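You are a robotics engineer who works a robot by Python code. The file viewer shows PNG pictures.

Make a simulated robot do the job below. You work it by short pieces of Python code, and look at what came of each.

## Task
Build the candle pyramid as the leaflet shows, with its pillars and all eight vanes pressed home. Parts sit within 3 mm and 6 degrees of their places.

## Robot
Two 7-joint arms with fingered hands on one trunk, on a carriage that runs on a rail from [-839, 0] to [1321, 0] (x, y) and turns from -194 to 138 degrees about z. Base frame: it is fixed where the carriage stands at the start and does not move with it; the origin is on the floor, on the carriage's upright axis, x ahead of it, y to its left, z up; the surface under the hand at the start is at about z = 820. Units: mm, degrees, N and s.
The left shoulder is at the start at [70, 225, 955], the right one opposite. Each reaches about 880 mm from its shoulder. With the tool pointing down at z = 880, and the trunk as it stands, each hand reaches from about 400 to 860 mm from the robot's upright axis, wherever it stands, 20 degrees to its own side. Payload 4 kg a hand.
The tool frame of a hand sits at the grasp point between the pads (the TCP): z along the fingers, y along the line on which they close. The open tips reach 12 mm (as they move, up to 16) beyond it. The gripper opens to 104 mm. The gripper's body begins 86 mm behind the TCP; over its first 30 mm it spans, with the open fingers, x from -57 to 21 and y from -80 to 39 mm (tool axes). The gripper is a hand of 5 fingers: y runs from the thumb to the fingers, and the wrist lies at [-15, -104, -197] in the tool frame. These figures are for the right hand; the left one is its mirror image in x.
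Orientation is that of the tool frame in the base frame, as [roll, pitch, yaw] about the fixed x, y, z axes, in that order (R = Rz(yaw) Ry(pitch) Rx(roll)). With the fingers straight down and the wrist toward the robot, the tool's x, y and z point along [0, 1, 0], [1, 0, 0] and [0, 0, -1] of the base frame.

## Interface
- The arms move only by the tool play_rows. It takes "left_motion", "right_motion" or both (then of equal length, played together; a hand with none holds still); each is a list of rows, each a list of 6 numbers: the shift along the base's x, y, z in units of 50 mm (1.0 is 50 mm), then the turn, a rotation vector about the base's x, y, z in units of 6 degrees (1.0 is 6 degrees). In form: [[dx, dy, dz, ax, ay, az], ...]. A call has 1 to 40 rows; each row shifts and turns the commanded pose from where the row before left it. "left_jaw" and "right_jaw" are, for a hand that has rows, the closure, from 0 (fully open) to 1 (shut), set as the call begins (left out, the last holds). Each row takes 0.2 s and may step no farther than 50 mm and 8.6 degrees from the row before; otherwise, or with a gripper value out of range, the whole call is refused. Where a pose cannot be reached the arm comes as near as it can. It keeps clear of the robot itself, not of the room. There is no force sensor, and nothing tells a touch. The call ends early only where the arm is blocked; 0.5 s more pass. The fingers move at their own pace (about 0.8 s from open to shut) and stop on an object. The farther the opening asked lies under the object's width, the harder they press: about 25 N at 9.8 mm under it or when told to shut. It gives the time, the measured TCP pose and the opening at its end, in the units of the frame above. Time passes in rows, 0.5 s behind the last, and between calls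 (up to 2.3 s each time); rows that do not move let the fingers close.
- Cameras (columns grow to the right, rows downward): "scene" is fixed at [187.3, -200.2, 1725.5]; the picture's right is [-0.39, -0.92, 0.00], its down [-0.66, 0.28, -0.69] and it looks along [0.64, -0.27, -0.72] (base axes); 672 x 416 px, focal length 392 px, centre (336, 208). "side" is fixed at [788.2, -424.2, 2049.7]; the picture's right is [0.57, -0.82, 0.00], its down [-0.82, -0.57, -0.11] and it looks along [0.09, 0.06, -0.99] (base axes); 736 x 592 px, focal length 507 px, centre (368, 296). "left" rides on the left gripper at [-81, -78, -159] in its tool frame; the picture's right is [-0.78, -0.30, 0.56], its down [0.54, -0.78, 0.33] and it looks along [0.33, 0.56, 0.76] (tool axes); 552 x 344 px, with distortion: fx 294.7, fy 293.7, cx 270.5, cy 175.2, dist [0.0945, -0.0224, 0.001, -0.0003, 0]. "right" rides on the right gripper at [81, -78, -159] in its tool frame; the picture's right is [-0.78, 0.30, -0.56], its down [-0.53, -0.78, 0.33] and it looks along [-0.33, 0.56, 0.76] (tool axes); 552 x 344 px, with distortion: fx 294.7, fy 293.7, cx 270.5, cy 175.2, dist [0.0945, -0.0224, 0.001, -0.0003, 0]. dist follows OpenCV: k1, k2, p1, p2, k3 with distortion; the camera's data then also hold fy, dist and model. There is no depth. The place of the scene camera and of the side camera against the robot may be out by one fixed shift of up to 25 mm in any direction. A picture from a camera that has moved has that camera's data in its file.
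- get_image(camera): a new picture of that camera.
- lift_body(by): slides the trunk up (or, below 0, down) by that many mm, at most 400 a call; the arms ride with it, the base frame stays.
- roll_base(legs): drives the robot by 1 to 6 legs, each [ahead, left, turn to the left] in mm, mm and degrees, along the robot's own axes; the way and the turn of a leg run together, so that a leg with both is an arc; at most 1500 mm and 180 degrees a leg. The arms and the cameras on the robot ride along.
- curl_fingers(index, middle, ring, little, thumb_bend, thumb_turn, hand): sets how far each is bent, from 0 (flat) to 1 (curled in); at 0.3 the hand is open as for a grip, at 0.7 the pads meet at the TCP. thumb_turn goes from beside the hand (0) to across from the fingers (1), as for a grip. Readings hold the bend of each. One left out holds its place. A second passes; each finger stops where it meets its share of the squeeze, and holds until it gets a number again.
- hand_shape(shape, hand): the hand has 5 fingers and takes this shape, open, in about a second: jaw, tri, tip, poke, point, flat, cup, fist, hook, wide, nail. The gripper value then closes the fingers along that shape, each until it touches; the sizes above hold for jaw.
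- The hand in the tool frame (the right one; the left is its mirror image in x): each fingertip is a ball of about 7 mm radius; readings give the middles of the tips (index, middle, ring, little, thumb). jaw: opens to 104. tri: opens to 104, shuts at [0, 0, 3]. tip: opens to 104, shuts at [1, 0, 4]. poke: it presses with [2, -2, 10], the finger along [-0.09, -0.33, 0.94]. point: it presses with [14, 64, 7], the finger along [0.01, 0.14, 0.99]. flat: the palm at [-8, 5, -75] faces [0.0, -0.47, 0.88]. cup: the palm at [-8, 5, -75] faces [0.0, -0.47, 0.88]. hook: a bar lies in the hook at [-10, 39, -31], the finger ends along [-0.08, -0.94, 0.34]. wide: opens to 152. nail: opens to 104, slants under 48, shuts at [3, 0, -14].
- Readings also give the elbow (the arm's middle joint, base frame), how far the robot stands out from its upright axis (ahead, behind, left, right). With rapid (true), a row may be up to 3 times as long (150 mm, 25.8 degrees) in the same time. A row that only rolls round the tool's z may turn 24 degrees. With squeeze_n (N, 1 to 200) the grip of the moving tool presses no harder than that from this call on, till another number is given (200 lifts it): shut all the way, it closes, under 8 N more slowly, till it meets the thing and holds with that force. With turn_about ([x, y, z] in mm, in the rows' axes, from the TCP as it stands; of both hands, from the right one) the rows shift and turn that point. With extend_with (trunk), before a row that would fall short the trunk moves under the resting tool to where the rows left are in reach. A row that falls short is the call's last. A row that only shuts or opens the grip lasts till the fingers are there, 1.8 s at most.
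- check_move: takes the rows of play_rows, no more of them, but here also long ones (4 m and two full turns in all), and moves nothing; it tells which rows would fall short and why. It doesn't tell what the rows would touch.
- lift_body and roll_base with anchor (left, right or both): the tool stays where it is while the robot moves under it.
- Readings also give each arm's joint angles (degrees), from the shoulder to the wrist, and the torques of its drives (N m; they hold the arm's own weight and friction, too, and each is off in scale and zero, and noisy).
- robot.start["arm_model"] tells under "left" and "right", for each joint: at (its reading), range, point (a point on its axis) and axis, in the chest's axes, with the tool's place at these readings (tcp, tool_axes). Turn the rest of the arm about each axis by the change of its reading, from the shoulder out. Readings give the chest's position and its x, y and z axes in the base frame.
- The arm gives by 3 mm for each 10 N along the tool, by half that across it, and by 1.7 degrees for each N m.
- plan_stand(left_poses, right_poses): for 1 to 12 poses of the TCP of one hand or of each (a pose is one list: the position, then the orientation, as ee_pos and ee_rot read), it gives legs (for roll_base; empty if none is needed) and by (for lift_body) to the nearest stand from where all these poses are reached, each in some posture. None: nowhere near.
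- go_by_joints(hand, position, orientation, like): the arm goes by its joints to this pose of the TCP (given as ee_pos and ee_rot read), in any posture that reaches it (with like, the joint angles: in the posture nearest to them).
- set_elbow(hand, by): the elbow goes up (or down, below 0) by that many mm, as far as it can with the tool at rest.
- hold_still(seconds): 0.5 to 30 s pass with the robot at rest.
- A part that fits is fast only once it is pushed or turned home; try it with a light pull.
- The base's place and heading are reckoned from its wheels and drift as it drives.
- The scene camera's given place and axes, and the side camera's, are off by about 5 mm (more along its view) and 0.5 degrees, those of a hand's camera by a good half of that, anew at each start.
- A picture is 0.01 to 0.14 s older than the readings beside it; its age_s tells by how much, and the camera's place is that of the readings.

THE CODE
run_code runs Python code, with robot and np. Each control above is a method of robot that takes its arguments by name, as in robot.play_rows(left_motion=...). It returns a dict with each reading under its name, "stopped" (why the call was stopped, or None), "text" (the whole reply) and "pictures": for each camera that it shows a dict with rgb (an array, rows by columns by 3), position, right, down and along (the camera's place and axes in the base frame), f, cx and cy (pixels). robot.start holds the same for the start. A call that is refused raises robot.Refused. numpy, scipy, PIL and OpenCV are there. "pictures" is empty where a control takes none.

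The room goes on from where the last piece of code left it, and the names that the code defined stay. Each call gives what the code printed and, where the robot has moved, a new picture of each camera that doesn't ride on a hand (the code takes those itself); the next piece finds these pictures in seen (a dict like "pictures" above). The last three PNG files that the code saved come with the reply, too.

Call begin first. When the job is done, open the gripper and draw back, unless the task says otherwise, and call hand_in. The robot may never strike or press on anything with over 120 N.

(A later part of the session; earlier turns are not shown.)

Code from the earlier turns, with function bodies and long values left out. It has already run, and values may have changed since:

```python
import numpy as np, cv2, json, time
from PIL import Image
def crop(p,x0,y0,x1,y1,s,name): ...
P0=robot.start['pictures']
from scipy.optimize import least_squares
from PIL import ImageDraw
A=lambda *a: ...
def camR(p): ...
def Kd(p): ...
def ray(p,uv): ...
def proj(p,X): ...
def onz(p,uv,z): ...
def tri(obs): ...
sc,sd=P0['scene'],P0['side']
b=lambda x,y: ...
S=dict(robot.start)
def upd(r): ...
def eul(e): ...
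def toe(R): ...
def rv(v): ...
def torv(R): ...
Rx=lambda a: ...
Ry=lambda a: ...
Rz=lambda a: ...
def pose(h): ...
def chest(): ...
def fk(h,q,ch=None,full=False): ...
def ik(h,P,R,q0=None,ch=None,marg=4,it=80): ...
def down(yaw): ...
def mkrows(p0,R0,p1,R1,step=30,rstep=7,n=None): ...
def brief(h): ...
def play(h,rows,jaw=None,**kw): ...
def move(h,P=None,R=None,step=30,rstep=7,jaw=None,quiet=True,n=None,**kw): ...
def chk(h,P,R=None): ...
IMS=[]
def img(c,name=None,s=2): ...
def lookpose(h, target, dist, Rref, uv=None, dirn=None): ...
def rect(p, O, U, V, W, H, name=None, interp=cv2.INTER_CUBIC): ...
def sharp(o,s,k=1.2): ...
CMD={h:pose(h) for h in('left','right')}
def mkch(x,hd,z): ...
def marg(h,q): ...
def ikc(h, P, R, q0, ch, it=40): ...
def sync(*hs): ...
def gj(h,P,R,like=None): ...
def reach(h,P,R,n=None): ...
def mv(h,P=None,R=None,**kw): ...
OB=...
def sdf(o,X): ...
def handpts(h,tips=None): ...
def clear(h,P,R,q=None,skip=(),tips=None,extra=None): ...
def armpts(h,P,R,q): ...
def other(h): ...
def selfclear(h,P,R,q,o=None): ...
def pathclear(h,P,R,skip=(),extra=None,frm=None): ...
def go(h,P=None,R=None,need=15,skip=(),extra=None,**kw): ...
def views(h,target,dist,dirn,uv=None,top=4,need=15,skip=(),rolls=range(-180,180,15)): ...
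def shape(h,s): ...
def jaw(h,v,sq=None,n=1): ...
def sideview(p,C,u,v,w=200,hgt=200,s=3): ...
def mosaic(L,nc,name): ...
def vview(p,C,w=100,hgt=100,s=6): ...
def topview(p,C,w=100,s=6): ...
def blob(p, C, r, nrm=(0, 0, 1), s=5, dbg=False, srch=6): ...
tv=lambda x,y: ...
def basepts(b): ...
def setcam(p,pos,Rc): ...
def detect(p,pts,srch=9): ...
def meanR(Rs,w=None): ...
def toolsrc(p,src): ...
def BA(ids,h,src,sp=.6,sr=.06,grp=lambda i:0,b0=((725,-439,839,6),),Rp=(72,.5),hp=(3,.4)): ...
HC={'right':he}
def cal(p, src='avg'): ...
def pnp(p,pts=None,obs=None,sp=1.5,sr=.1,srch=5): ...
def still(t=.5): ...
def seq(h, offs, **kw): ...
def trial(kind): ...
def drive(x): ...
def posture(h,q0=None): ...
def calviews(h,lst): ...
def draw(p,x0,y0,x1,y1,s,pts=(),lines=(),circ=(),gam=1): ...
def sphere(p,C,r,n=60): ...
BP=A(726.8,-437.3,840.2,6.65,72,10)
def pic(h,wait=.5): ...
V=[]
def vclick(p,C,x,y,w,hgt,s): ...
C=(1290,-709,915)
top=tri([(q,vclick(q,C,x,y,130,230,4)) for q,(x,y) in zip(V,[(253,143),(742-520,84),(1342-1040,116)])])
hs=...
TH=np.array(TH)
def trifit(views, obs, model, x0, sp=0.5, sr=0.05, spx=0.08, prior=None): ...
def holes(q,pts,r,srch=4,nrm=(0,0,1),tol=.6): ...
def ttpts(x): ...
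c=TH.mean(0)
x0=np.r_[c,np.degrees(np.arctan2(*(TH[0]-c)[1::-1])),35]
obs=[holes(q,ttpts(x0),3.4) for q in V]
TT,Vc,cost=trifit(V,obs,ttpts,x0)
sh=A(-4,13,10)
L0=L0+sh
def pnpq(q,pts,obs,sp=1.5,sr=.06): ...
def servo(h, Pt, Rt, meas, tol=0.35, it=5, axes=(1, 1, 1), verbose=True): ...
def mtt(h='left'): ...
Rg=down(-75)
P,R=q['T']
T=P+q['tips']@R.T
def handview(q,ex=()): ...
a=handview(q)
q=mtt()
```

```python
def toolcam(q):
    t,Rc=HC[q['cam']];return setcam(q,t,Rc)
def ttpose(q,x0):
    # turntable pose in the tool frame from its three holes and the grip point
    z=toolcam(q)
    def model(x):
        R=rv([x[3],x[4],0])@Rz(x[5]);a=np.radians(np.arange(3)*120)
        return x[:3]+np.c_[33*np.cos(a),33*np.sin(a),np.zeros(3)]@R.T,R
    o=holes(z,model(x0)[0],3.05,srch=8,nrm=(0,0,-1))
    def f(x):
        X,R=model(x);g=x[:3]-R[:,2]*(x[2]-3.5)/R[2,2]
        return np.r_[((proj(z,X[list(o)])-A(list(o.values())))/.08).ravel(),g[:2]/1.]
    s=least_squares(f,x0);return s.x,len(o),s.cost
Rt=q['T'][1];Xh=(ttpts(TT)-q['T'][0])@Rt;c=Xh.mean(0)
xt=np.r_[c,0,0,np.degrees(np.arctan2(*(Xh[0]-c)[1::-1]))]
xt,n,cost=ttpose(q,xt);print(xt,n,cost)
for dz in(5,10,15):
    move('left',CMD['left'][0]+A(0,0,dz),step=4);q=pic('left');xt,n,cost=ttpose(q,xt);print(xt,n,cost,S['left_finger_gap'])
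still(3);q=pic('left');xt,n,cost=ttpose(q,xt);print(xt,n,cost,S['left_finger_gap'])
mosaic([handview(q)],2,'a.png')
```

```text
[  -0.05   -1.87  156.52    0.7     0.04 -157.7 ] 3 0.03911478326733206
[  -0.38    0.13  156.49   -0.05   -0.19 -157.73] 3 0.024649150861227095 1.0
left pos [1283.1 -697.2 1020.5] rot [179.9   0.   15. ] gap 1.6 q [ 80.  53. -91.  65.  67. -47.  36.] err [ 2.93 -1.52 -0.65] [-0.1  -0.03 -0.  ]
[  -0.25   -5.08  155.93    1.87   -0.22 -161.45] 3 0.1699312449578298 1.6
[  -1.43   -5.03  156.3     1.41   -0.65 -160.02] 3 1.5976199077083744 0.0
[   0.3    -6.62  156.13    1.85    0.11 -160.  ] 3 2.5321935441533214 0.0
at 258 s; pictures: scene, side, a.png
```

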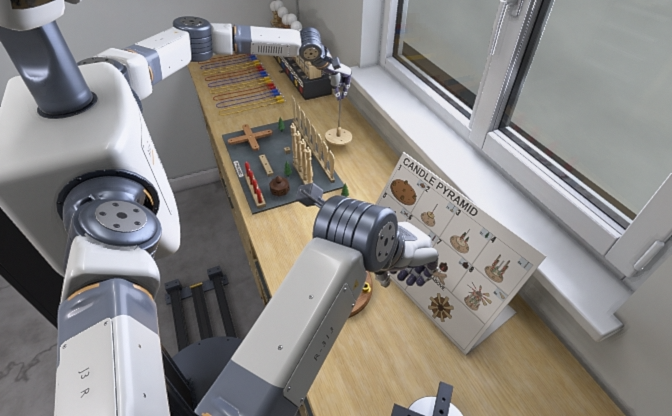

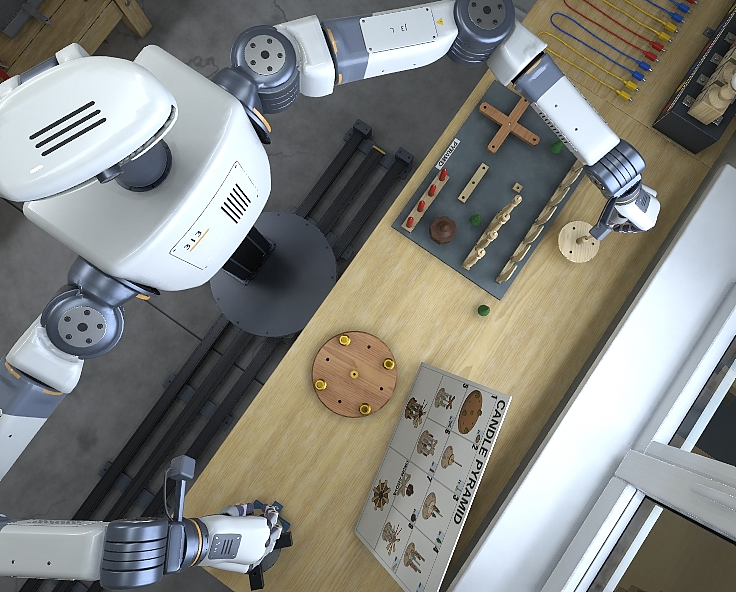

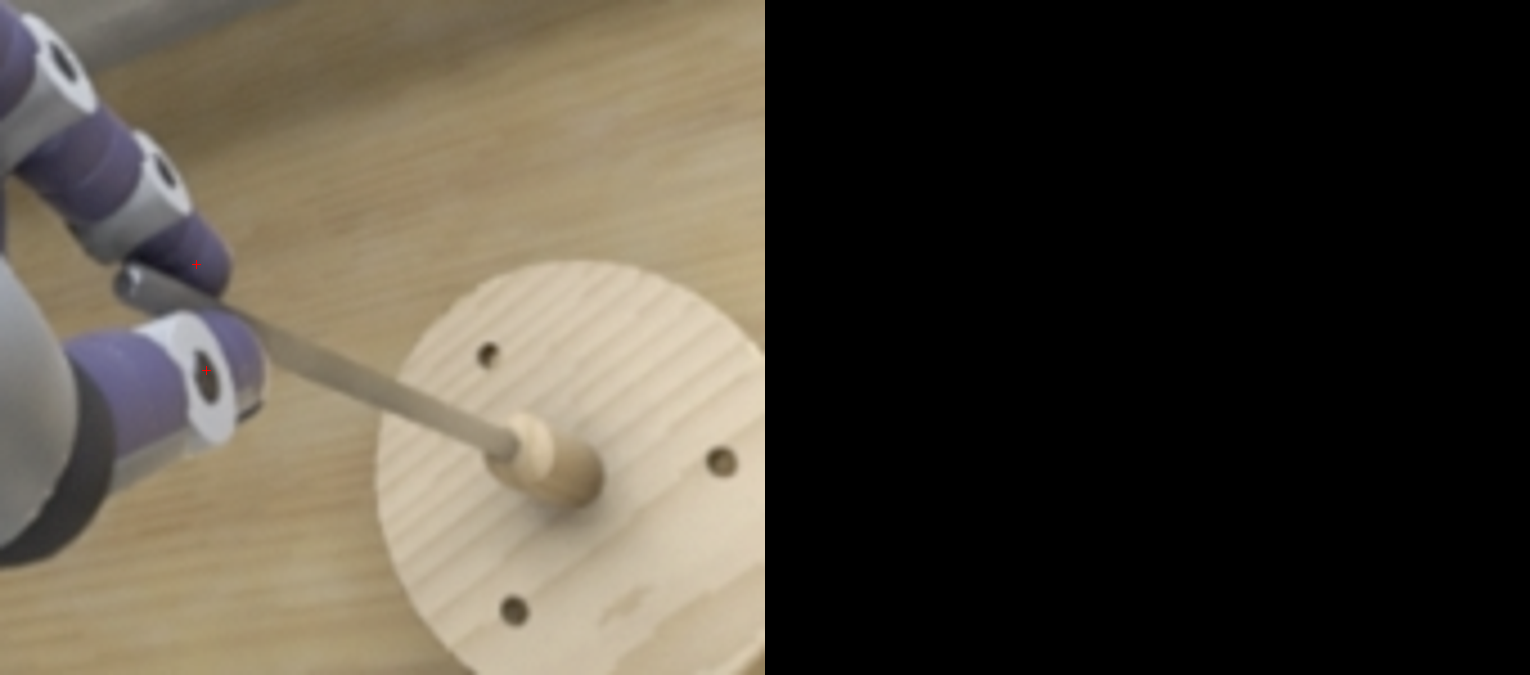

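```python
def track(a,b,box):
    x0,y0,x1,y1=box;g=lambda p:cv2.cvtColor(np.asarray(p['rgb']).astype(np.uint8),cv2.COLOR_RGB2GRAY).astype(np.float32)
    Wm=np.array([[1,0,x0],[0,1,y0]],np.float32)
    try: cc,Wm=cv2.findTransformECC(g(a)[y0:y1,x0:x1],g(b),Wm,cv2.MOTION_TRANSLATION,(3,100,1e-5),None,3)
    except cv2.error: return None
    return A(Wm[0,2]-x0,Wm[1,2]-y0,cc)
q0=q
for k in range(6):
    q=pic('left',.5+.3*k);print(track(q0,q,(332,248,368,278)),track(q0,q,(253,215,268,230)),S['left_finger_gap'],q['tips'][[0,4]].ravel())
```

```text
[ 0.38 -0.48  1.  ] [-0.06 -0.05  0.99] 0.0 [-2.6  7.8  5.   0.5 -8.3  3.2]
[-0.01 -0.23  1.  ] [-0.09 -0.06  0.99] 0.0 [-2.6  7.8  5.  -1.3 -8.   2.4]
[ 2.21 -1.69  0.99] [0.3  0.44 0.96] 0.0 [-1.2  7.   3.6 -1.3 -8.   2.4]
[ 1.82 -1.8   0.99] [0.32 0.4  0.97] 0.0 [-1.2  7.   3.6 -0.5 -9.   3.1]
[-1.4  -3.76  0.98] [0.18 1.12 0.98] 0.0 [-1.6  7.1  3.7 -0.5 -9.   3.1]
[-1.26 -3.21  0.99] [-0.75  1.04  0.95] 1.3 [-1.7  6.5  4.4  0.3 -8.1  3.3]
at 266 s; pictures: scene, side
```

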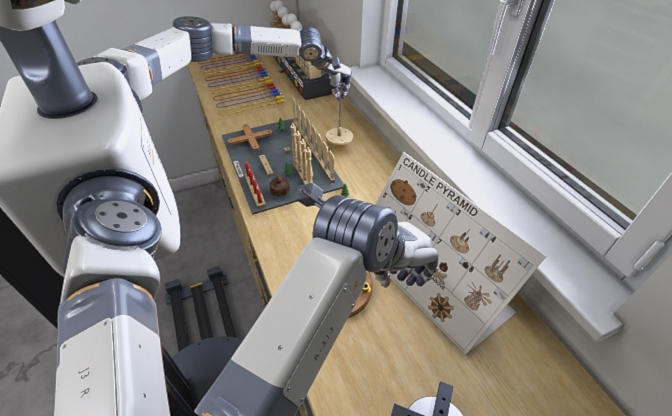

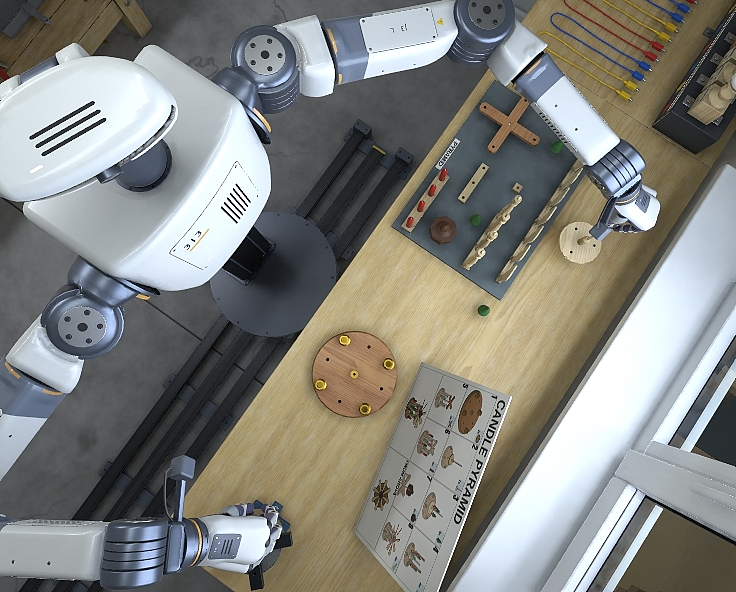

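```python
move('left',CMD['left'][0]+A(0,0,-26),step=6)
def watch(n=5,dt=1):
    q0=pic('left')
    for k in range(n):
        q=pic('left',dt);print(track(q0,q,(332,245,368,278)),track(q0,q,(253,215,268,230)),S['left_finger_gap'],q['tips'][[0,4]].ravel())
    return q
q=pic('left');a=handview(q)
jaw('left',1,sq=12);q=watch()
xt,n,cost=ttpose(q,xt);print(xt,n,cost)
mosaic([a,handview(q)],2,'a.png')
```

```text
left pos [1283.2 -696.  1009. ] rot [179.9   0.   15. ] gap 0.2 q [ 80.  53. -93.  64.  68. -45.  37.] err [ 3.03 -0.32 -1.15] [-0.1  -0.03 -0.  ]
[-1.52  0.01  1.  ] [ 0.26 -0.18  0.99] 1.1 [-1.2  7.2  3.7 -0.1 -8.   3. ]
[-1.13  0.02  1.  ] [ 0.27 -0.22  0.99] 1.1 [-1.2  7.2  3.7 -0.1 -8.   3. ]
[-0.37 -0.1   1.  ] [ 0.24 -0.17  0.99] 1.1 [-1.2  7.2  3.7 -0.1 -8.   3. ]
[-1.12  0.11  1.  ] [ 0.31 -0.27  0.99] 1.1 [-1.2  7.2  3.7 -0.1 -8.   3. ]
[-0.59 -0.04  1.  ] [ 0.26 -0.18  0.99] 1.1 [-1.2  7.2  3.7 -0.1 -8.   3. ]
[  -0.95   -3.06  156.55    1.     -0.19 -158.99] 3 0.4402299592921316
at 274 s; pictures: scene, side, a.png
```

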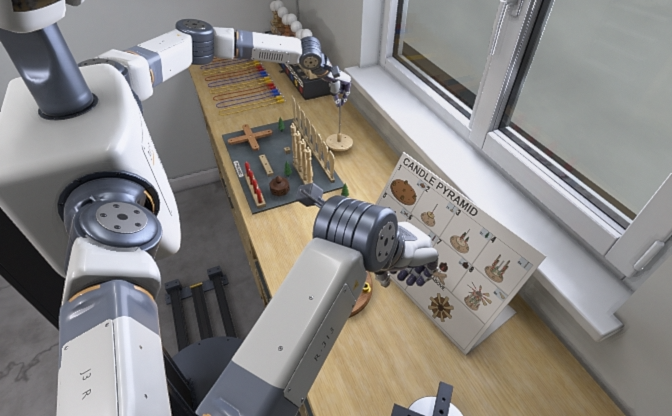

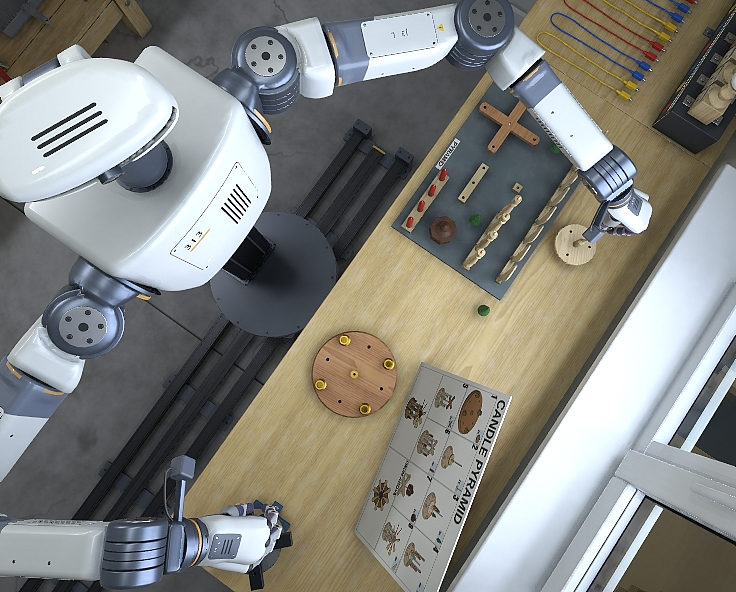

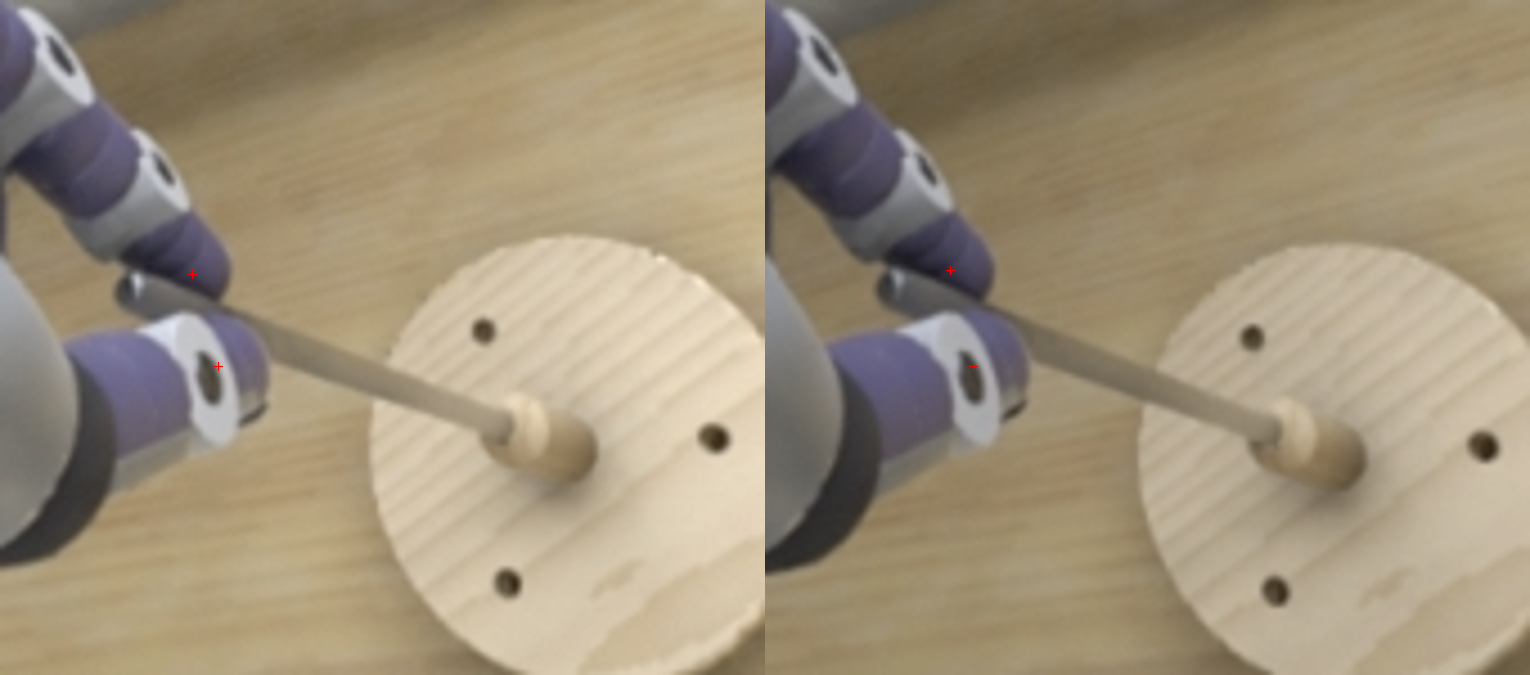

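```python
def smooth(h,P=None,R=None,vmax=15,wmax=4,need=15,skip=(),extra=None,check=True,**kw):
    p0,R0=CMD[h];P=p0 if P is None else A(P);R=R0 if R is None else R
    if check:
        c,s=pathclear(h,P,R,skip,extra)
        if c[0]<need or s<min(need,15): raise RuntimeError('path clearance %s self %s'%(c,s))
        ok,t=reach(h,P,R)
        if not ok: raise RuntimeError(t)
    d=P-p0;w=torv(R@R0.T);n=int(min(40,max(3,np.ceil(1.6*max(np.linalg.norm(d)/vmax,np.linalg.norm(w)/wmax)))))
    s=(1-np.cos(np.linspace(0,np.pi,n+1)))/2
    r=play(h,[list(np.r_[d*k/50,w*k/6]) for k in np.diff(s)],**kw)
    e=pose(h)[0]-P
    if r['stopped'] or np.linalg.norm(e)>4.5: print(brief(h),'err',e);raise RuntimeError('off '+str(r['stopped']))
del OB['shaft'],OB['tt']
EXT=np.array([[42*np.cos(a),42*np.sin(a),160,10] for a in np.arange(0,6.28,.5)]+[[0,0,182,4]])
smooth('left',CMD['left'][0]+A(0,0,105),check=False)
z=CMD['left'][0][2]
for P,y in[((1000,-690),-85),((960,-540),-105),((727,-437),-130)]:
    smooth('left',(*P,z),down(y),extra=EXT,need=12);print(brief('left'))
smooth('left',(727,-437,1060),extra=EXT,need=5)
q=pic('left');xt,n,cost=ttpose(q,xt);print(xt,n,cost)
OB['tt']=('c',727,-437,55,910);OB['shaft']=('c',727,-437,8,1080)
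o1=views('right',(727,-437,856),240,(1,.1,-.2),uv=(130,120),need=18)
o2=views('right',(727,-437,856),240,(.12,-1,-.2),uv=(130,120),need=18)
mosaic([q['rgb']],1,'a.png')
```

```text
left pos [1002.  -692.  1115.1] rot [-179.8    0.1    4.7] gap 0.8 q [ 90.  35. -91.  83.  59. -67.  58.]
left pos [ 961.7 -541.  1113.9] rot [-180.     0.2  -15.3] gap 0.8 q [ 90.  49. -91. 117.  58. -67.  59.]
left pos [ 729.4 -439.  1114.8] rot [-180.    -0.1  -40.2] gap 0.8 q [ 90.  16. -90. 116.  56. -72.  64.]
[  -1.02   -2.95  155.69    1.13   -0.   -159.96] 3 1.6050646729830582
m31 roll-15 [ 618. -379.  881.] [130.  13.   2.] [ -2.  51. -71. 113. -82. -72. 104.] (np.float64(19.6), 'base') 148
m27 roll-30 [ 625. -384.  907.] [129.  28.   5.] [ -6.  51. -65. 117. -84. -67.  86.] (np.float64(33.2), 'base') 126
m23 roll-45 [ 638. -387.  930.] [129.  42.   7.] [ -9.  49. -60. 121. -84. -62.  67.] (np.float64(31.1), 'tt') 102
m28 roll-135 [ 780. -374.  951.] [ -69.   49. -175.] [  9.  32. -85. 116. -69. -68. -40.] (np.float64(30.5), 'tt') 103
at 296 s; pictures: scene, side, a.png
```

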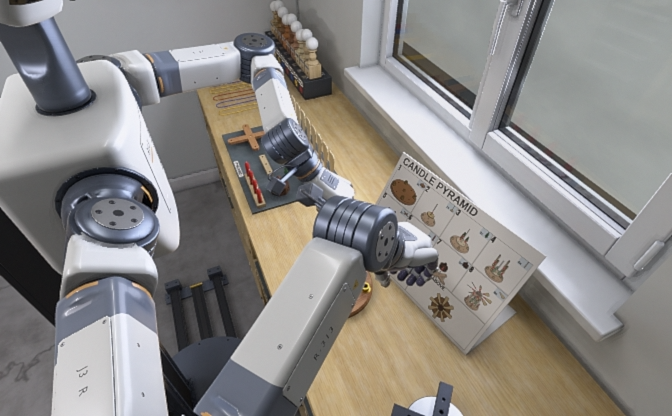

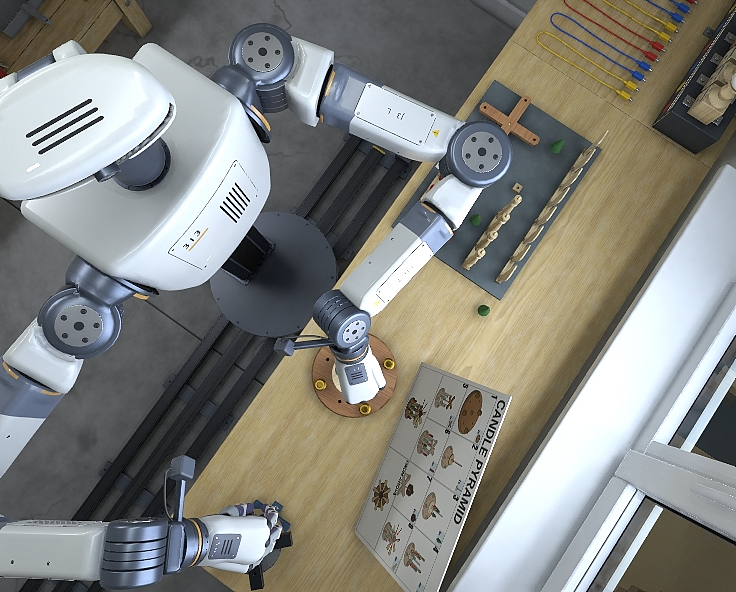

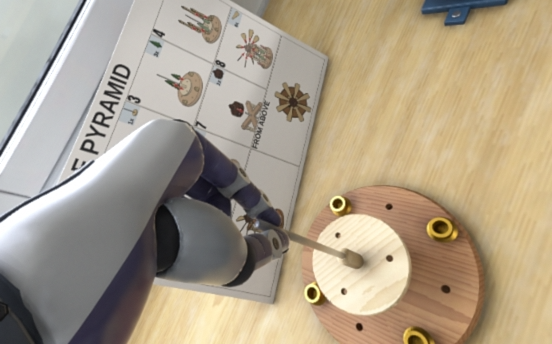

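```python
q=cal(IMS[-1]);print(q['position'])
X,_=tri([(sc,(443,384)),(sd,(240,507))]);print(X,onz(seen['side'],(251,545),950),onz(q,(465,5),830))
for d in[(1,-.3,-.22),(1,-.6,-.22),(1,-1,-.22)]:
    print(d);oo=views('right',(727,-437,856),240,d,uv=(130,120),need=18)
```

```text
[ 715.62 -324.97 1217.65]
[ 367.81 -429.8  1023.61] [ 319.98 -454.89  950.  ] [ 361.41 -458.76  830.  ]
(1, -0.3, -0.22)
m43 roll-90 [ 673. -437.  970.] [177.  84. 130.] [ 46.  66. -95. 101.  10.  45. -50.] (np.float64(22.7), 'chuck') 48
m39 roll-105 [ 681. -411.  971.] [ -83.   77. -128.] [  51.   67. -103.  105.   12.   43.  -69.] (np.float64(30.3), 'shaft') 64
m37 roll-120 [ 687. -386.  964.] [ -72.   63. -115.] [  51.   67. -107.  107.   12.   40.  -88.] (np.float64(33.9), 'tt') 88
m37 roll-135 [ 691. -363.  952.] [ -70.   48. -109.] [  49.   67. -108.  107.   11.   38. -105.] (np.float64(30.6), 'tt') 106
(1, -0.6, -0.22)
m48 roll-45 [ 632. -476.  929.] [128.  42.  59.] [ 28.  64. -77.  96.  29.  40. -22.] (np.float64(20.5), 'chuck') 99
m42 roll-60 [ 645. -462.  948.] [129.  57.  62.] [ 41.  67. -94. 102.  38.  41. -45.] (np.float64(32.0), 'tt') 75
m37 roll-75 [ 659. -444.  962.] [133.  72.  69.] [ 18.  67. -66. 107.  19.  34. -47.] (np.float64(37.1), 'shaft') 58
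m29 roll-90 [ 673. -423.  969.] [169.  85. 107.] [  52.   68. -111.  111. -135.  -39.   95.] (np.float64(28.5), 'shaft') 53
(1, -1, -0.22)
m34 roll-30 [ 612. -457.  904.] [126.  27.  42.] [  36.   65.  -99.  100. -113.  -50.  138.] (np.float64(31.0), 'base') 128
m39 roll-45 [ 624. -450.  927.] [126.  42.  43.] [  33.   67.  -93.  105. -116.  -47.  123.] (np.float64(31.6), 'tt') 104
m34 roll-60 [ 639. -439.  946.] [125.  57.  46.] [  29.   68.  -89.  110. -118.  -43.  107.] (np.float64(31.5), 'tt') 81
m30 roll-75 [ 656. -425.  960.] [127.  72.  49.] [  28.   68.  -89.  114. -117.  -40.   88.] (np.float64(37.8), 'tt') 65
at 296 s; pictures: none, as the robot has not moved
```

```python
print(tri([(P0['right'],(170,277)),(sd,(251,545))]),tri([(P0['right'],(150,192)),(sd,(246,504))]),tri([(P0['right'],(250,248)),(sd,(290,540))]))
oo=views('right',(727,-437,856),240,(1,-.6,-.22),uv=(130,120),need=18,rolls=[-60],top=1)
_,_,Pv,Rv,qv,_,_=oo[0]
P1=A(540,-440,1170);q1,e=ik('right',P1,Rv,qv);print(q1,e,pathclear('right',P1,Rv))
```

```text
(array([ 305.62, -457.95,  918.41]), [array([-1.9, -1.8]), array([0.6, 1. ])]) (array([ 367.14, -400.86,  916.22]), [array([-3.5, -2.3]), array([1.3, 1.2])]) (array([ 363.66, -519.9 ,  925.6 ]), [array([-1.7, -1.9]), array([0.5, 1.3])])
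m42 roll-60 [ 645. -462.  948.] [129.  57.  62.] [ 41.  67. -94. 102.  38.  41. -45.] (np.float64(32.0), 'tt') 75
[ 58.62 100.37 -84.94 121.39  18.76  42.89  -3.76] 0.026072510819692404 ((np.float64(148.8), 'chuck'), np.float64(132.1))
at 296 s; pictures: none, as the robot has not moved
```

```python
OB['chuck']=('c',312,-458,95,927)
go('right',P1,Rv,quiet=False)
print(reach('right',Pv+A(-30,0,0),Rv)[1][:200],pathclear('right',Pv+A(-30,0,0),Rv))
go('right',Pv+A(-30,0,10),Rv);go('right',Pv,Rv,quiet=False,step=15)
qr=pic('right');ql=pic('left')
zr=pnp(qr);zl=pnp(ql);print(zr['js'],zr['dx'],zr['rms'],zl['js'],zl['dx'],zl['rms'])
mosaic([vview(zr,(727,-437,870),120,80,8)],1,'a.png');mosaic([cv2.resize(qr['rgb'],None,fx=2,fy=2,interpolation=cv2.INTER_CUBIC)],1,'b.png')
```

```text
right pos [ 539.9 -440.2 1170.6] rot [128.8  57.3  62.2] gap 9.4 q [ 137.  114. -146.  122.  159.  -43. -147.] err [-0.1 -0.2  0.6] [-0.29  0.14 -0.27]
right hand would fall short: row 1, 2, 3, 4, 5 (row 1: joint 3, 5 at its end (1 is at the shoulder); short by 36.0 mm and 0.0 degrees; another posture of the arm reaches the last pose; with extend_wit ((np.float64(40.0), 'chuck'), np.float64(90.9))
Traceback (most recent call last):
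  File "code43", line 5, in <module>
    go('right',Pv+A(-30,0,10),Rv);go('right',Pv,Rv,quiet=False,step=15)
    ~~^^^^^^^^^^^^^^^^^^^^^^^^^^^
  File "code14", line 67, in go
    return mv(h,P,R,**kw)
  File "code13", line 9, in mv
    if not ok: raise RuntimeError(t)
               ^^^^^^^^^^^^^^^^^^^^^
RuntimeError: right hand would fall short: row 1, 2, 3, 4, 5 (row 1: joint 3, 5 at its end (1 is at the shoulder); short by 35.0 mm and 0.0 degrees; another posture of the arm reaches the last pose; with extend_with the robot looks for a place from which the rows are in reach)
right fingertips at the last pose, as now bent (base frame): [[628.0, -459.0, 957.0], [624.0, -467.0, 972.0], [619.0, -472.0, 986.0], [611.0, -468.0, 1005.0], [604.0, -468.0, 952.0]]
at 299 s; pictures: scene, side
```

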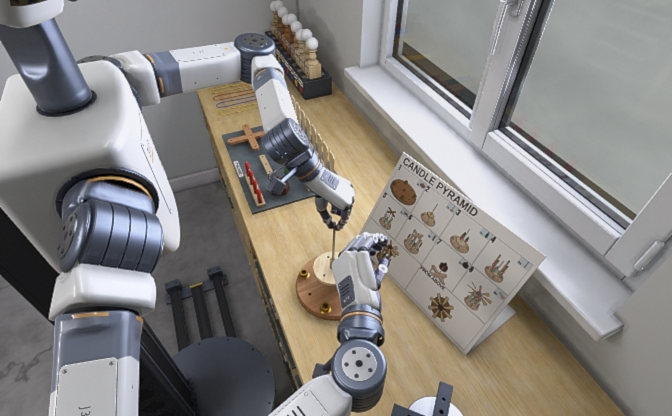

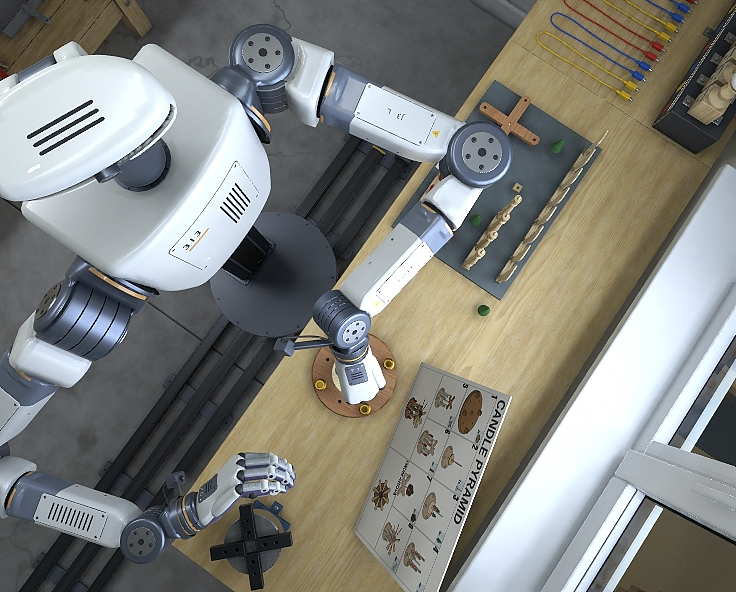

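```python
P2=A(450,-440,1190);q2,e=ik('right',P2,Rv,q1);print(q2,e)
print(reach('right',P2,Rv)[1][:150])
if reach('right',P2,Rv)[0]: go('right',P2,Rv)
gj('right',P2,Rv,q2)
go('right',P1-A(0,0,60),Rv,quiet=False)
go('right',Pv+A(-30,0,10),Rv);go('right',Pv,Rv,quiet=False,step=15)
qr=pic('right');ql=pic('left')
zr=pnp(qr);zl=pnp(ql);print(zr['js'],zr['dx'],zr['rms'],zl['js'],zl['dx'],zl['rms'])
mosaic([vview(zr,(727,-437,870),120,80,8)],1,'a.png');mosaic([cv2.resize(qr['rgb'],None,fx=2,fy=2,interpolation=cv2.INTER_CUBIC)],1,'b.png')
```

```text
[ 58.67 104.6  -82.33 108.61  14.56  58.57   5.24] 0.002170247287239268
every row is in reach
right fingertips at the last pose, as now bent (base frame): [[464.0, -437.0, 1189.0], [459.0, -445.0, 1204.0], [455.0, -450.0, 
right pos [ 450.3 -439.5 1190.6] rot [128.9  57.1  62.6] gap 9.4 q [ 61. 104. -85. 108.  14.  59.   5.] None elbow [259.8, -19.6, 1357.0]
right pos [ 539.5 -439.  1110.4] rot [128.7  57.   62.5] gap 9.4 q [ 57.  95. -92. 117.  22.  45. -15.] err [-0.5  1.   0.4] [-0.05 -0.04  0.12]
right pos [ 645.3 -460.5  948.7] rot [128.6  56.9  62.4] gap 9.4 q [ 44.  67. -97. 102.  40.  42. -46.] err [0.73 1.64 0.69] [ 0.01 -0.14  0.1 ]
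[0, 2, 3, 4] [-0.16 -1.97 -0.07 -0.09 -0.1   0.02] 0.03664262862688657 [0, 1, 2] [ 0.67 -1.3   0.85 -0.02  0.   -0.01] 0.011766449992727874
at 309 s; pictures: scene, side, a.png, b.png
```

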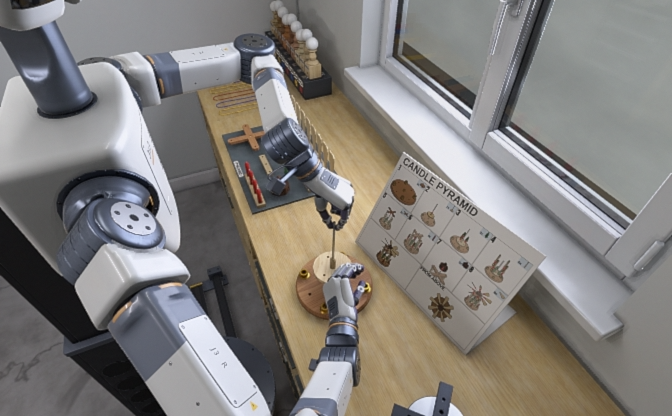

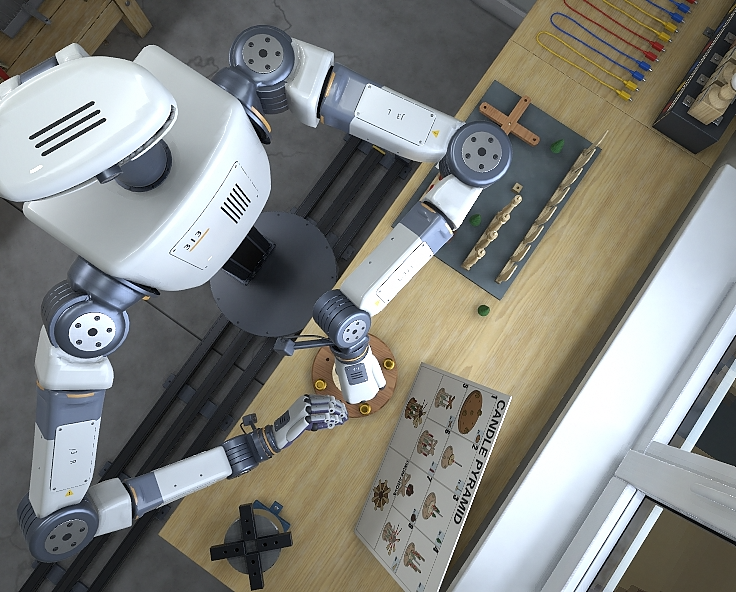

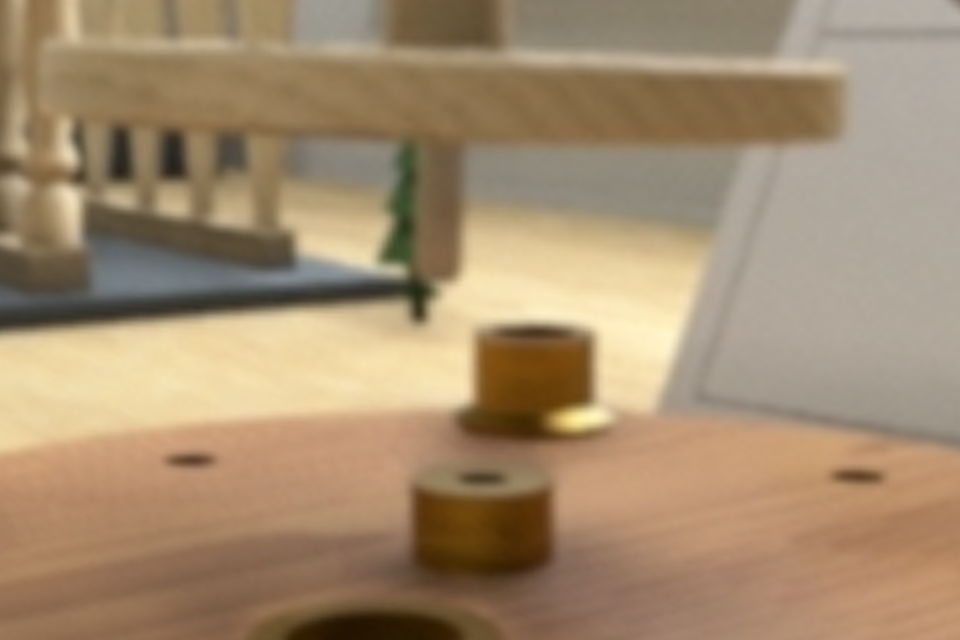

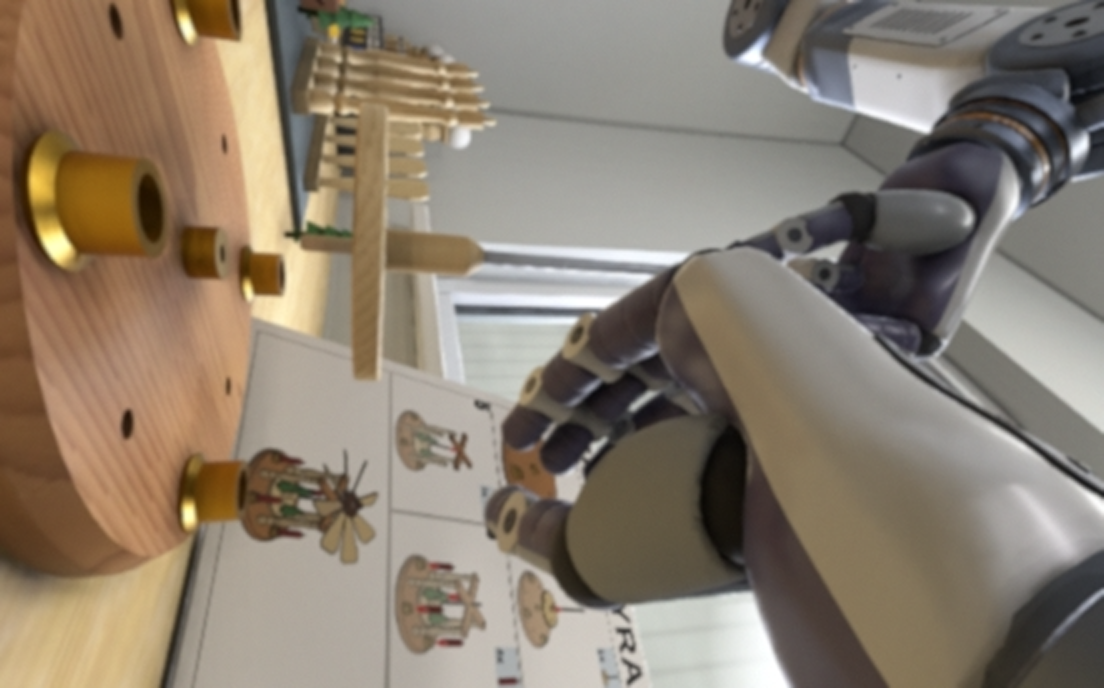

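```python
from scipy.ndimage import map_coordinates
def frame(a):
    a=A(a)/np.linalg.norm(a);u=np.cross([0,1,0],a);u/=np.linalg.norm(u);return u,np.cross(a,u),a
def sor_samples(spec,O,a,cam):
    # returns points on outline and points just outside of it
    u,v,a=frame(a);Xs=[];Ns=[]
    for e in spec:
        if e[0]=='s':
            _,z0,z1,r0,r1,n=e[:6];sides=e[6] if len(e)>6 else (1,-1)
            z=np.linspace(z0,z1,n);r=np.linspace(r0,r1,n);k=(r1-r0)/(z1-z0)
            C=O+z[:,None]*a;d=cam-C;da=d@a;dp=d-da[:,None]*a;L=np.linalg.norm(dp,axis=1);e1=dp/L[:,None];e2=np.cross(a,e1)
            c=np.clip((r+k*da)/L,-1,1)
            for sg in sides:
                rad=c[:,None]*e1+sg*np.sqrt(1-c*c)[:,None]*e2;Xs.append(C+r[:,None]*rad);Ns.append(np.repeat(a[None],n,0)+k*rad)
        else:
            _,z,r,a0,a1,n=e;C=O+z*a;d=cam-C;e1=d-(d@a)*a;e1/=np.linalg.norm(e1);e2=np.cross(a,e1);t=np.radians(np.linspace(a0,a1,n))[:,None]
            Xs.append(C+r*(np.cos(t)*e1+np.sin(t)*e2));Ns.append(-np.sin(t)*e1+np.cos(t)*e2)
    return np.vstack(Xs),np.vstack(Ns)   # points, tangents
def edges(p,X,T,rng,thr=3):
    uv=proj(p,X);t=proj(p,X+T*.05)-uv;t/=np.linalg.norm(t,axis=1)[:,None];nn=np.c_[-t[:,1],t[:,0]]
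    if 'f32' not in p: p['f32']=cv2.GaussianBlur(np.asarray(p['rgb']).astype(np.float32),(0,0),.5)
    s=np.arange(-rng-1,rng+1.01,.25);G=0
    for off in(-.8,0,.8):
        pts=uv[:,None]+nn[:,None]*s[None,:,None]+t[:,None]*off
        G=G+np.stack([map_coordinates(p['f32'][...,c],[pts[...,1],pts[...,0]],order=1,mode='nearest') for c in range(3)],-1)/3
    D=G[:,4:]-G[:,:-4];lum=D.mean(-1,keepdims=True);g=np.sqrt((lum[...,0]**2)+2*((D-lum)**2).sum(-1));ss=s[2:-2]
    gw=g*np.exp(-.5*(ss/(rng*1.0))**2);i=gw.argmax(1);I=np.arange(len(i))
    for _ in range(4):
        i=np.clip(i,2,len(ss)-3);i=i+(g[I,i+1]>g[I,i]).astype(int)-(g[I,i-1]>g[I,i]).astype(int)
    ok=(i>1)&(i<len(ss)-2);i=np.clip(i,2,len(ss)-3)
    gm,g0,gp=g[I,i-2],g[I,i],g[I,i+2];den=gm-2*g0+gp;dd=np.where(den<-1e-6,.5*(gm-gp)/np.minimum(den,-1e-6),0).clip(-1,1)*.5
    H,W=p['rgb'].shape[:2];ok&=(g0>thr)&(uv[:,0]>3)&(uv[:,0]<W-4)&(uv[:,1]>3)&(uv[:,1]<H-4)
    return uv+nn*(ss[i]+dd)[:,None],nn,ok*np.minimum(1,g0/12)
def fitm(vs,samp,x0,prior=None,rngs=(4,2.5,1.5,1.2),sig=.25):
    # vs: pictures; samp(x,k,p)->(X,T)
    x=A(x0)
    for rng in rngs:
        E=[edges(p,*samp(x,k,p),rng) for k,p in enumerate(vs)]
        def f(x):
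            r=[((proj(p,samp(x,k,p)[0])-e[0])*e[1]).sum(1)*e[2]/sig for k,(p,e) in enumerate(zip(vs,E))]
            if prior:r.append(np.ravel(prior(x)))
            return np.concatenate(r)
        s=least_squares(f,x,loss='cauchy',f_scale=max(1,rng/1.5));x=s.x
    n=sum(len(e[2]) for e in E);r=s.fun[:n];w=np.concatenate([e[2] for e in E])
    try: sd=np.sqrt(np.diag(np.linalg.inv(s.jac.T@s.jac)))
    except Exception: sd=x*np.nan
    return x,dict(inl=round(float(((np.abs(r)<1.5)&(w>0)).mean()),2),sd=sd)
def axis_of(x): v=A(x[3],x[4],100.);return v/np.linalg.norm(v)     # x[3:5]: lean in mm per 100 mm
def show(p,X,s=6,pad=12,pts=(),gam=1,maxw=700,box=None):
    uv=proj(p,X);x0,y0=np.floor(uv.min(0)-pad).astype(int);x1,y1=np.ceil(uv.max(0)+pad).astype(int)
    if box is not None:x0,y0,x1,y1=box
    s=min(s,maxw/max(x1-x0,y1-y0));return draw(p,x0,y0,x1,y1,s,pts,[X],gam=gam)
def vshow(p,C,w,hgt,s,X=None,pts=(),gam=1):
    # upright view at C with model points drawn in
    d=A(C)-p['position'];d[2]=0;d/=np.linalg.norm(d);u=np.cross(d,[0,0,1])
    im=Image.fromarray((255*(vview(p,C,w,hgt,s)/255.)**gam).astype(np.uint8));D=ImageDraw.Draw(im)
    def f(Y):
        v=Y-p['position'];Z=p['position']+v*((A(C)-p['position'])@d)/(v@d)-A(C);return (Z@u+w/2)*s-.5,(hgt/2-Z[2])*s-.5
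    for Y in(X if X is not None else ()):
        a,b=f(Y);D.ellipse([a-1,b-1,a+1,b+1],fill=(0,255,255))
    for Y in pts:
        a,b=f(A(Y));D.line([a-5,b,a+5,b],fill=(255,0,0));D.line([a,b-5,a,b+5],fill=(255,0,0))
    return np.asarray(im)
TTS={'right':[('s',2,13,3,3,8),('c',0,2.2,-50,50,4),('s',21.5,26.5,50,50,3),('c',20,50,-60,60,10),('s',36,54,7.5,7.5,8),('s',70,120,3,3,14)],
     'left':[('c',28,50,75,285,30),('s',72,165,3,3,14)]}
def ttfit(vs,x0):
    samp=lambda x,k,p:sor_samples(TTS[p['cam']],x[:3],axis_of(x),p['position'])
    x,i=fitm(vs,samp,x0);return x,i,[samp(x,k,p)[0] for k,p in enumerate(vs)]
P,R=zl['T'];c=P+R@xt[:3];ax=(P+R@A(0,0,3.5))-c;ax/=np.linalg.norm(ax)
x0=np.r_[c-28*ax,100*ax[:2]];print(x0)
xs,inf,Xs=ttfit([zr,zl],x0);print(xs,inf,xs[:3]-basepts(BP)[4])
mosaic([vshow(zr,(727,-437,915),120,160,5,Xs[0],[basepts(BP)[4]]),show(zl,Xs[1])],2,'a.png')
```

```text
[ 730.63 -435.67  875.97   -1.02   -2.01]
[ 732.97 -434.26  874.85   -2.73   -2.65] {'inl': 0.62, 'sd': array([0.16, 0.11, 0.14, 0.18, 0.15])} [ 6.17  3.04 24.65]
at 309 s; pictures: a.png
```

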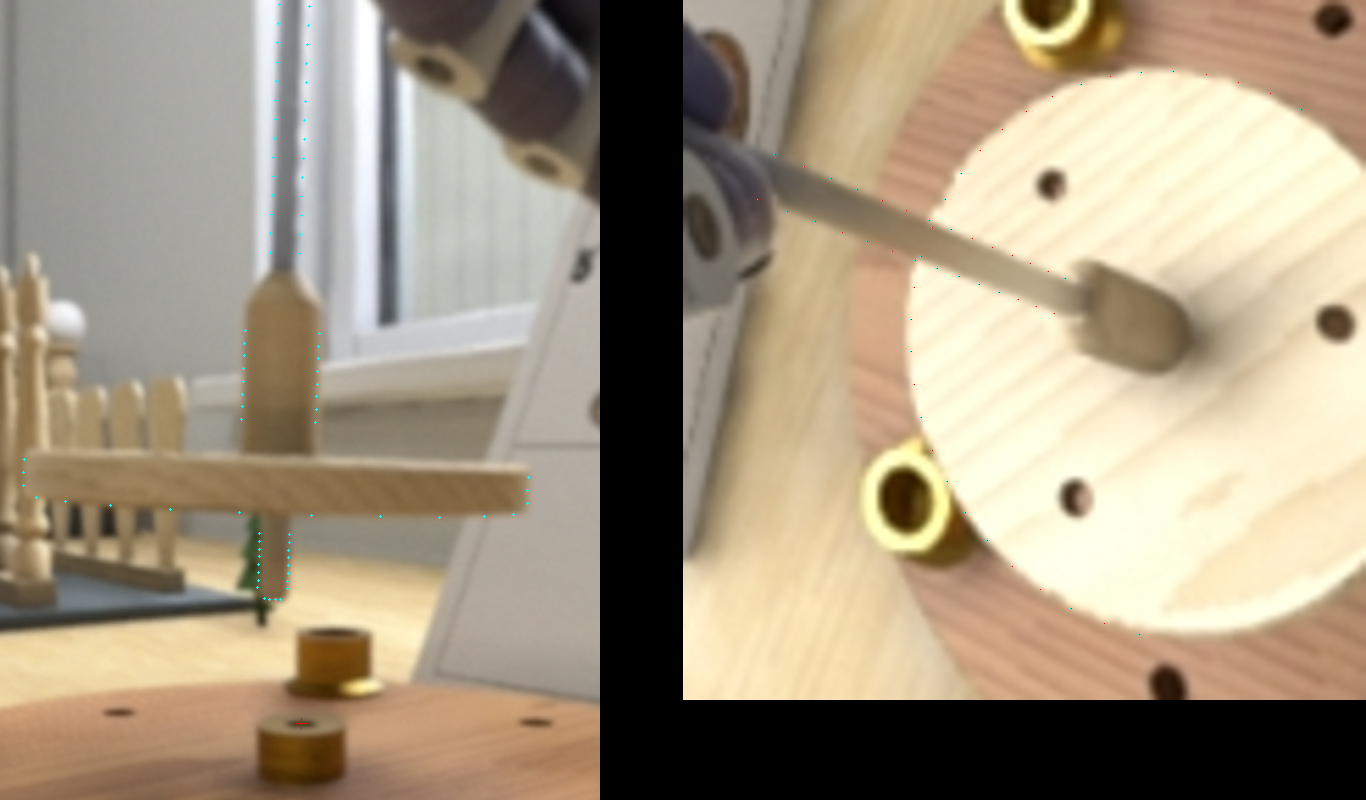

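```python
def fitsor(vs,specs,x0,prior=None,rngs=(4,2.5,1.5,1.2),rs=.5):
    # specs: one list per view; every segment gets a free radius offset
    idx=np.cumsum([5]+[len(s) for s in specs])
    def sp(x,k):
        o=[]
        for e,d in zip(specs[k],x[idx[k]:idx[k+1]]):
            e=list(e)
            if e[0]=='s':e[3]+=d;e[4]+=d
            else:e[2]+=d
            o.append(e)
        return o
    samp=lambda x,k,p:sor_samples(sp(x,k),x[:3],axis_of(x),p['position'])
    pr=lambda x:np.r_[x[5:]/rs,prior(x) if prior else []]
    x,i=fitm(vs,samp,np.r_[x0[:5],np.zeros(idx[-1]-5)],pr,rngs);i['dr']=x[5:];i['sd']=i['sd'][:5]
    return x[:5],i,[samp(x,k,p)[0] for k,p in enumerate(vs)]
TTS={'right':[('s',2,11,3,3,10),('c',0,2.2,-50,50,3),('s',21.5,26.5,50,50,3),('c',20,50,-60,60,10),('s',38,55,8,8,10)],
     'left':[('c',28,50,95,265,24),('c',20,50,-80,80,20),('s',80,165,3,3,14)]}
def ttmeas(x0):
    still(.5);zr=pnp(pic('right',0));zl=pnp(pic('left',0));g=zl['T'][0]+zl['T'][1]@A(-.6,0,3.5)
    def prior(x):
        a=axis_of(x);return ((x[:3]+a*(g[2]-x[2])/a[2])-g)[:2]/.7
    x,i,Xs=fitsor([zr,zl],[TTS['right'],TTS['left']],x0,prior)
    print('pin-hole',x[:3]-basepts(BP)[4],'lean',x[3:],i['inl'],i['dr'],zr['js'],zl['js'])
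    return x,zr,zl,Xs
def rot_to(a,b):
    a=A(a)/np.linalg.norm(a);b=A(b)/np.linalg.norm(b);c=np.cross(a,b);s=np.linalg.norm(c)
    return np.eye(3) if s<1e-9 else rv(c/s*np.degrees(np.arctan2(s,a@b)))
def correct(h,x,T,goal,axis=(0,0,1),rot=True,**kw):
    # move the hand so that the part's tip x[:3] comes to goal with its axis upright; returns the predicted state
    Q=rot_to(axis_of(x),axis) if rot else np.eye(3)
    Pn=A(goal)+Q@(T[0]-x[:3]);d=Pn-T[0]
    if np.linalg.norm(d)>4: smooth(h,CMD[h][0]+d,Q@CMD[h][1],vmax=kw.get('vmax',5),check=False)
    else: move(h,CMD[h][0]+d,Q@CMD[h][1],n=kw.get('n',2))
    a=Q@axis_of(x);return np.r_[goal,100*a[:2]/a[2]]
xs,zr,zl,Xs=ttmeas(xs)
xs,zr,zl,Xs=ttmeas(xs)
H=basepts(BP)[4]
xs=correct('left',xs,zl['T'],H+A(0,0,12));still(2)
xs,zr,zl,Xs=ttmeas(xs);xs,zr,zl,Xs=ttmeas(xs)
mosaic([vshow(zr,(727,-437,885),120,100,7,Xs[0],[H]),show(zl,Xs[1])],2,'a.png')
```

```text
pin-hole [ 6.19  2.16 24.65] lean [-2.8  -1.84] 0.76 [ 0.04 -0.09 -0.17  0.01 -0.58  0.06 -2.94 -0.23] [0, 2, 3, 4] [0, 1, 2]
pin-hole [ 6.1   2.67 24.62] lean [-2.75 -2.07] 0.76 [ 0.03 -0.2  -0.16  0.09 -0.57  0.07 -2.69 -0.24] [0, 2, 3, 4] [0, 1, 2]
pin-hole [ 1.71  0.47 12.12] lean [-0.6   0.59] 0.76 [-0.27  0.16 -0.42  0.07 -0.74 -0.1  -2.85 -0.22] [0, 2, 3, 4] [0, 1, 2]
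pin-hole [ 1.36  0.3  12.04] lean [-0.43  0.41] 0.76 [-0.32  0.26 -0.34 -0.2  -0.77 -0.21 -0.52 -0.21] [0, 2, 3, 4] [0, 1, 2]
at 315 s; pictures: scene, side, a.png
```

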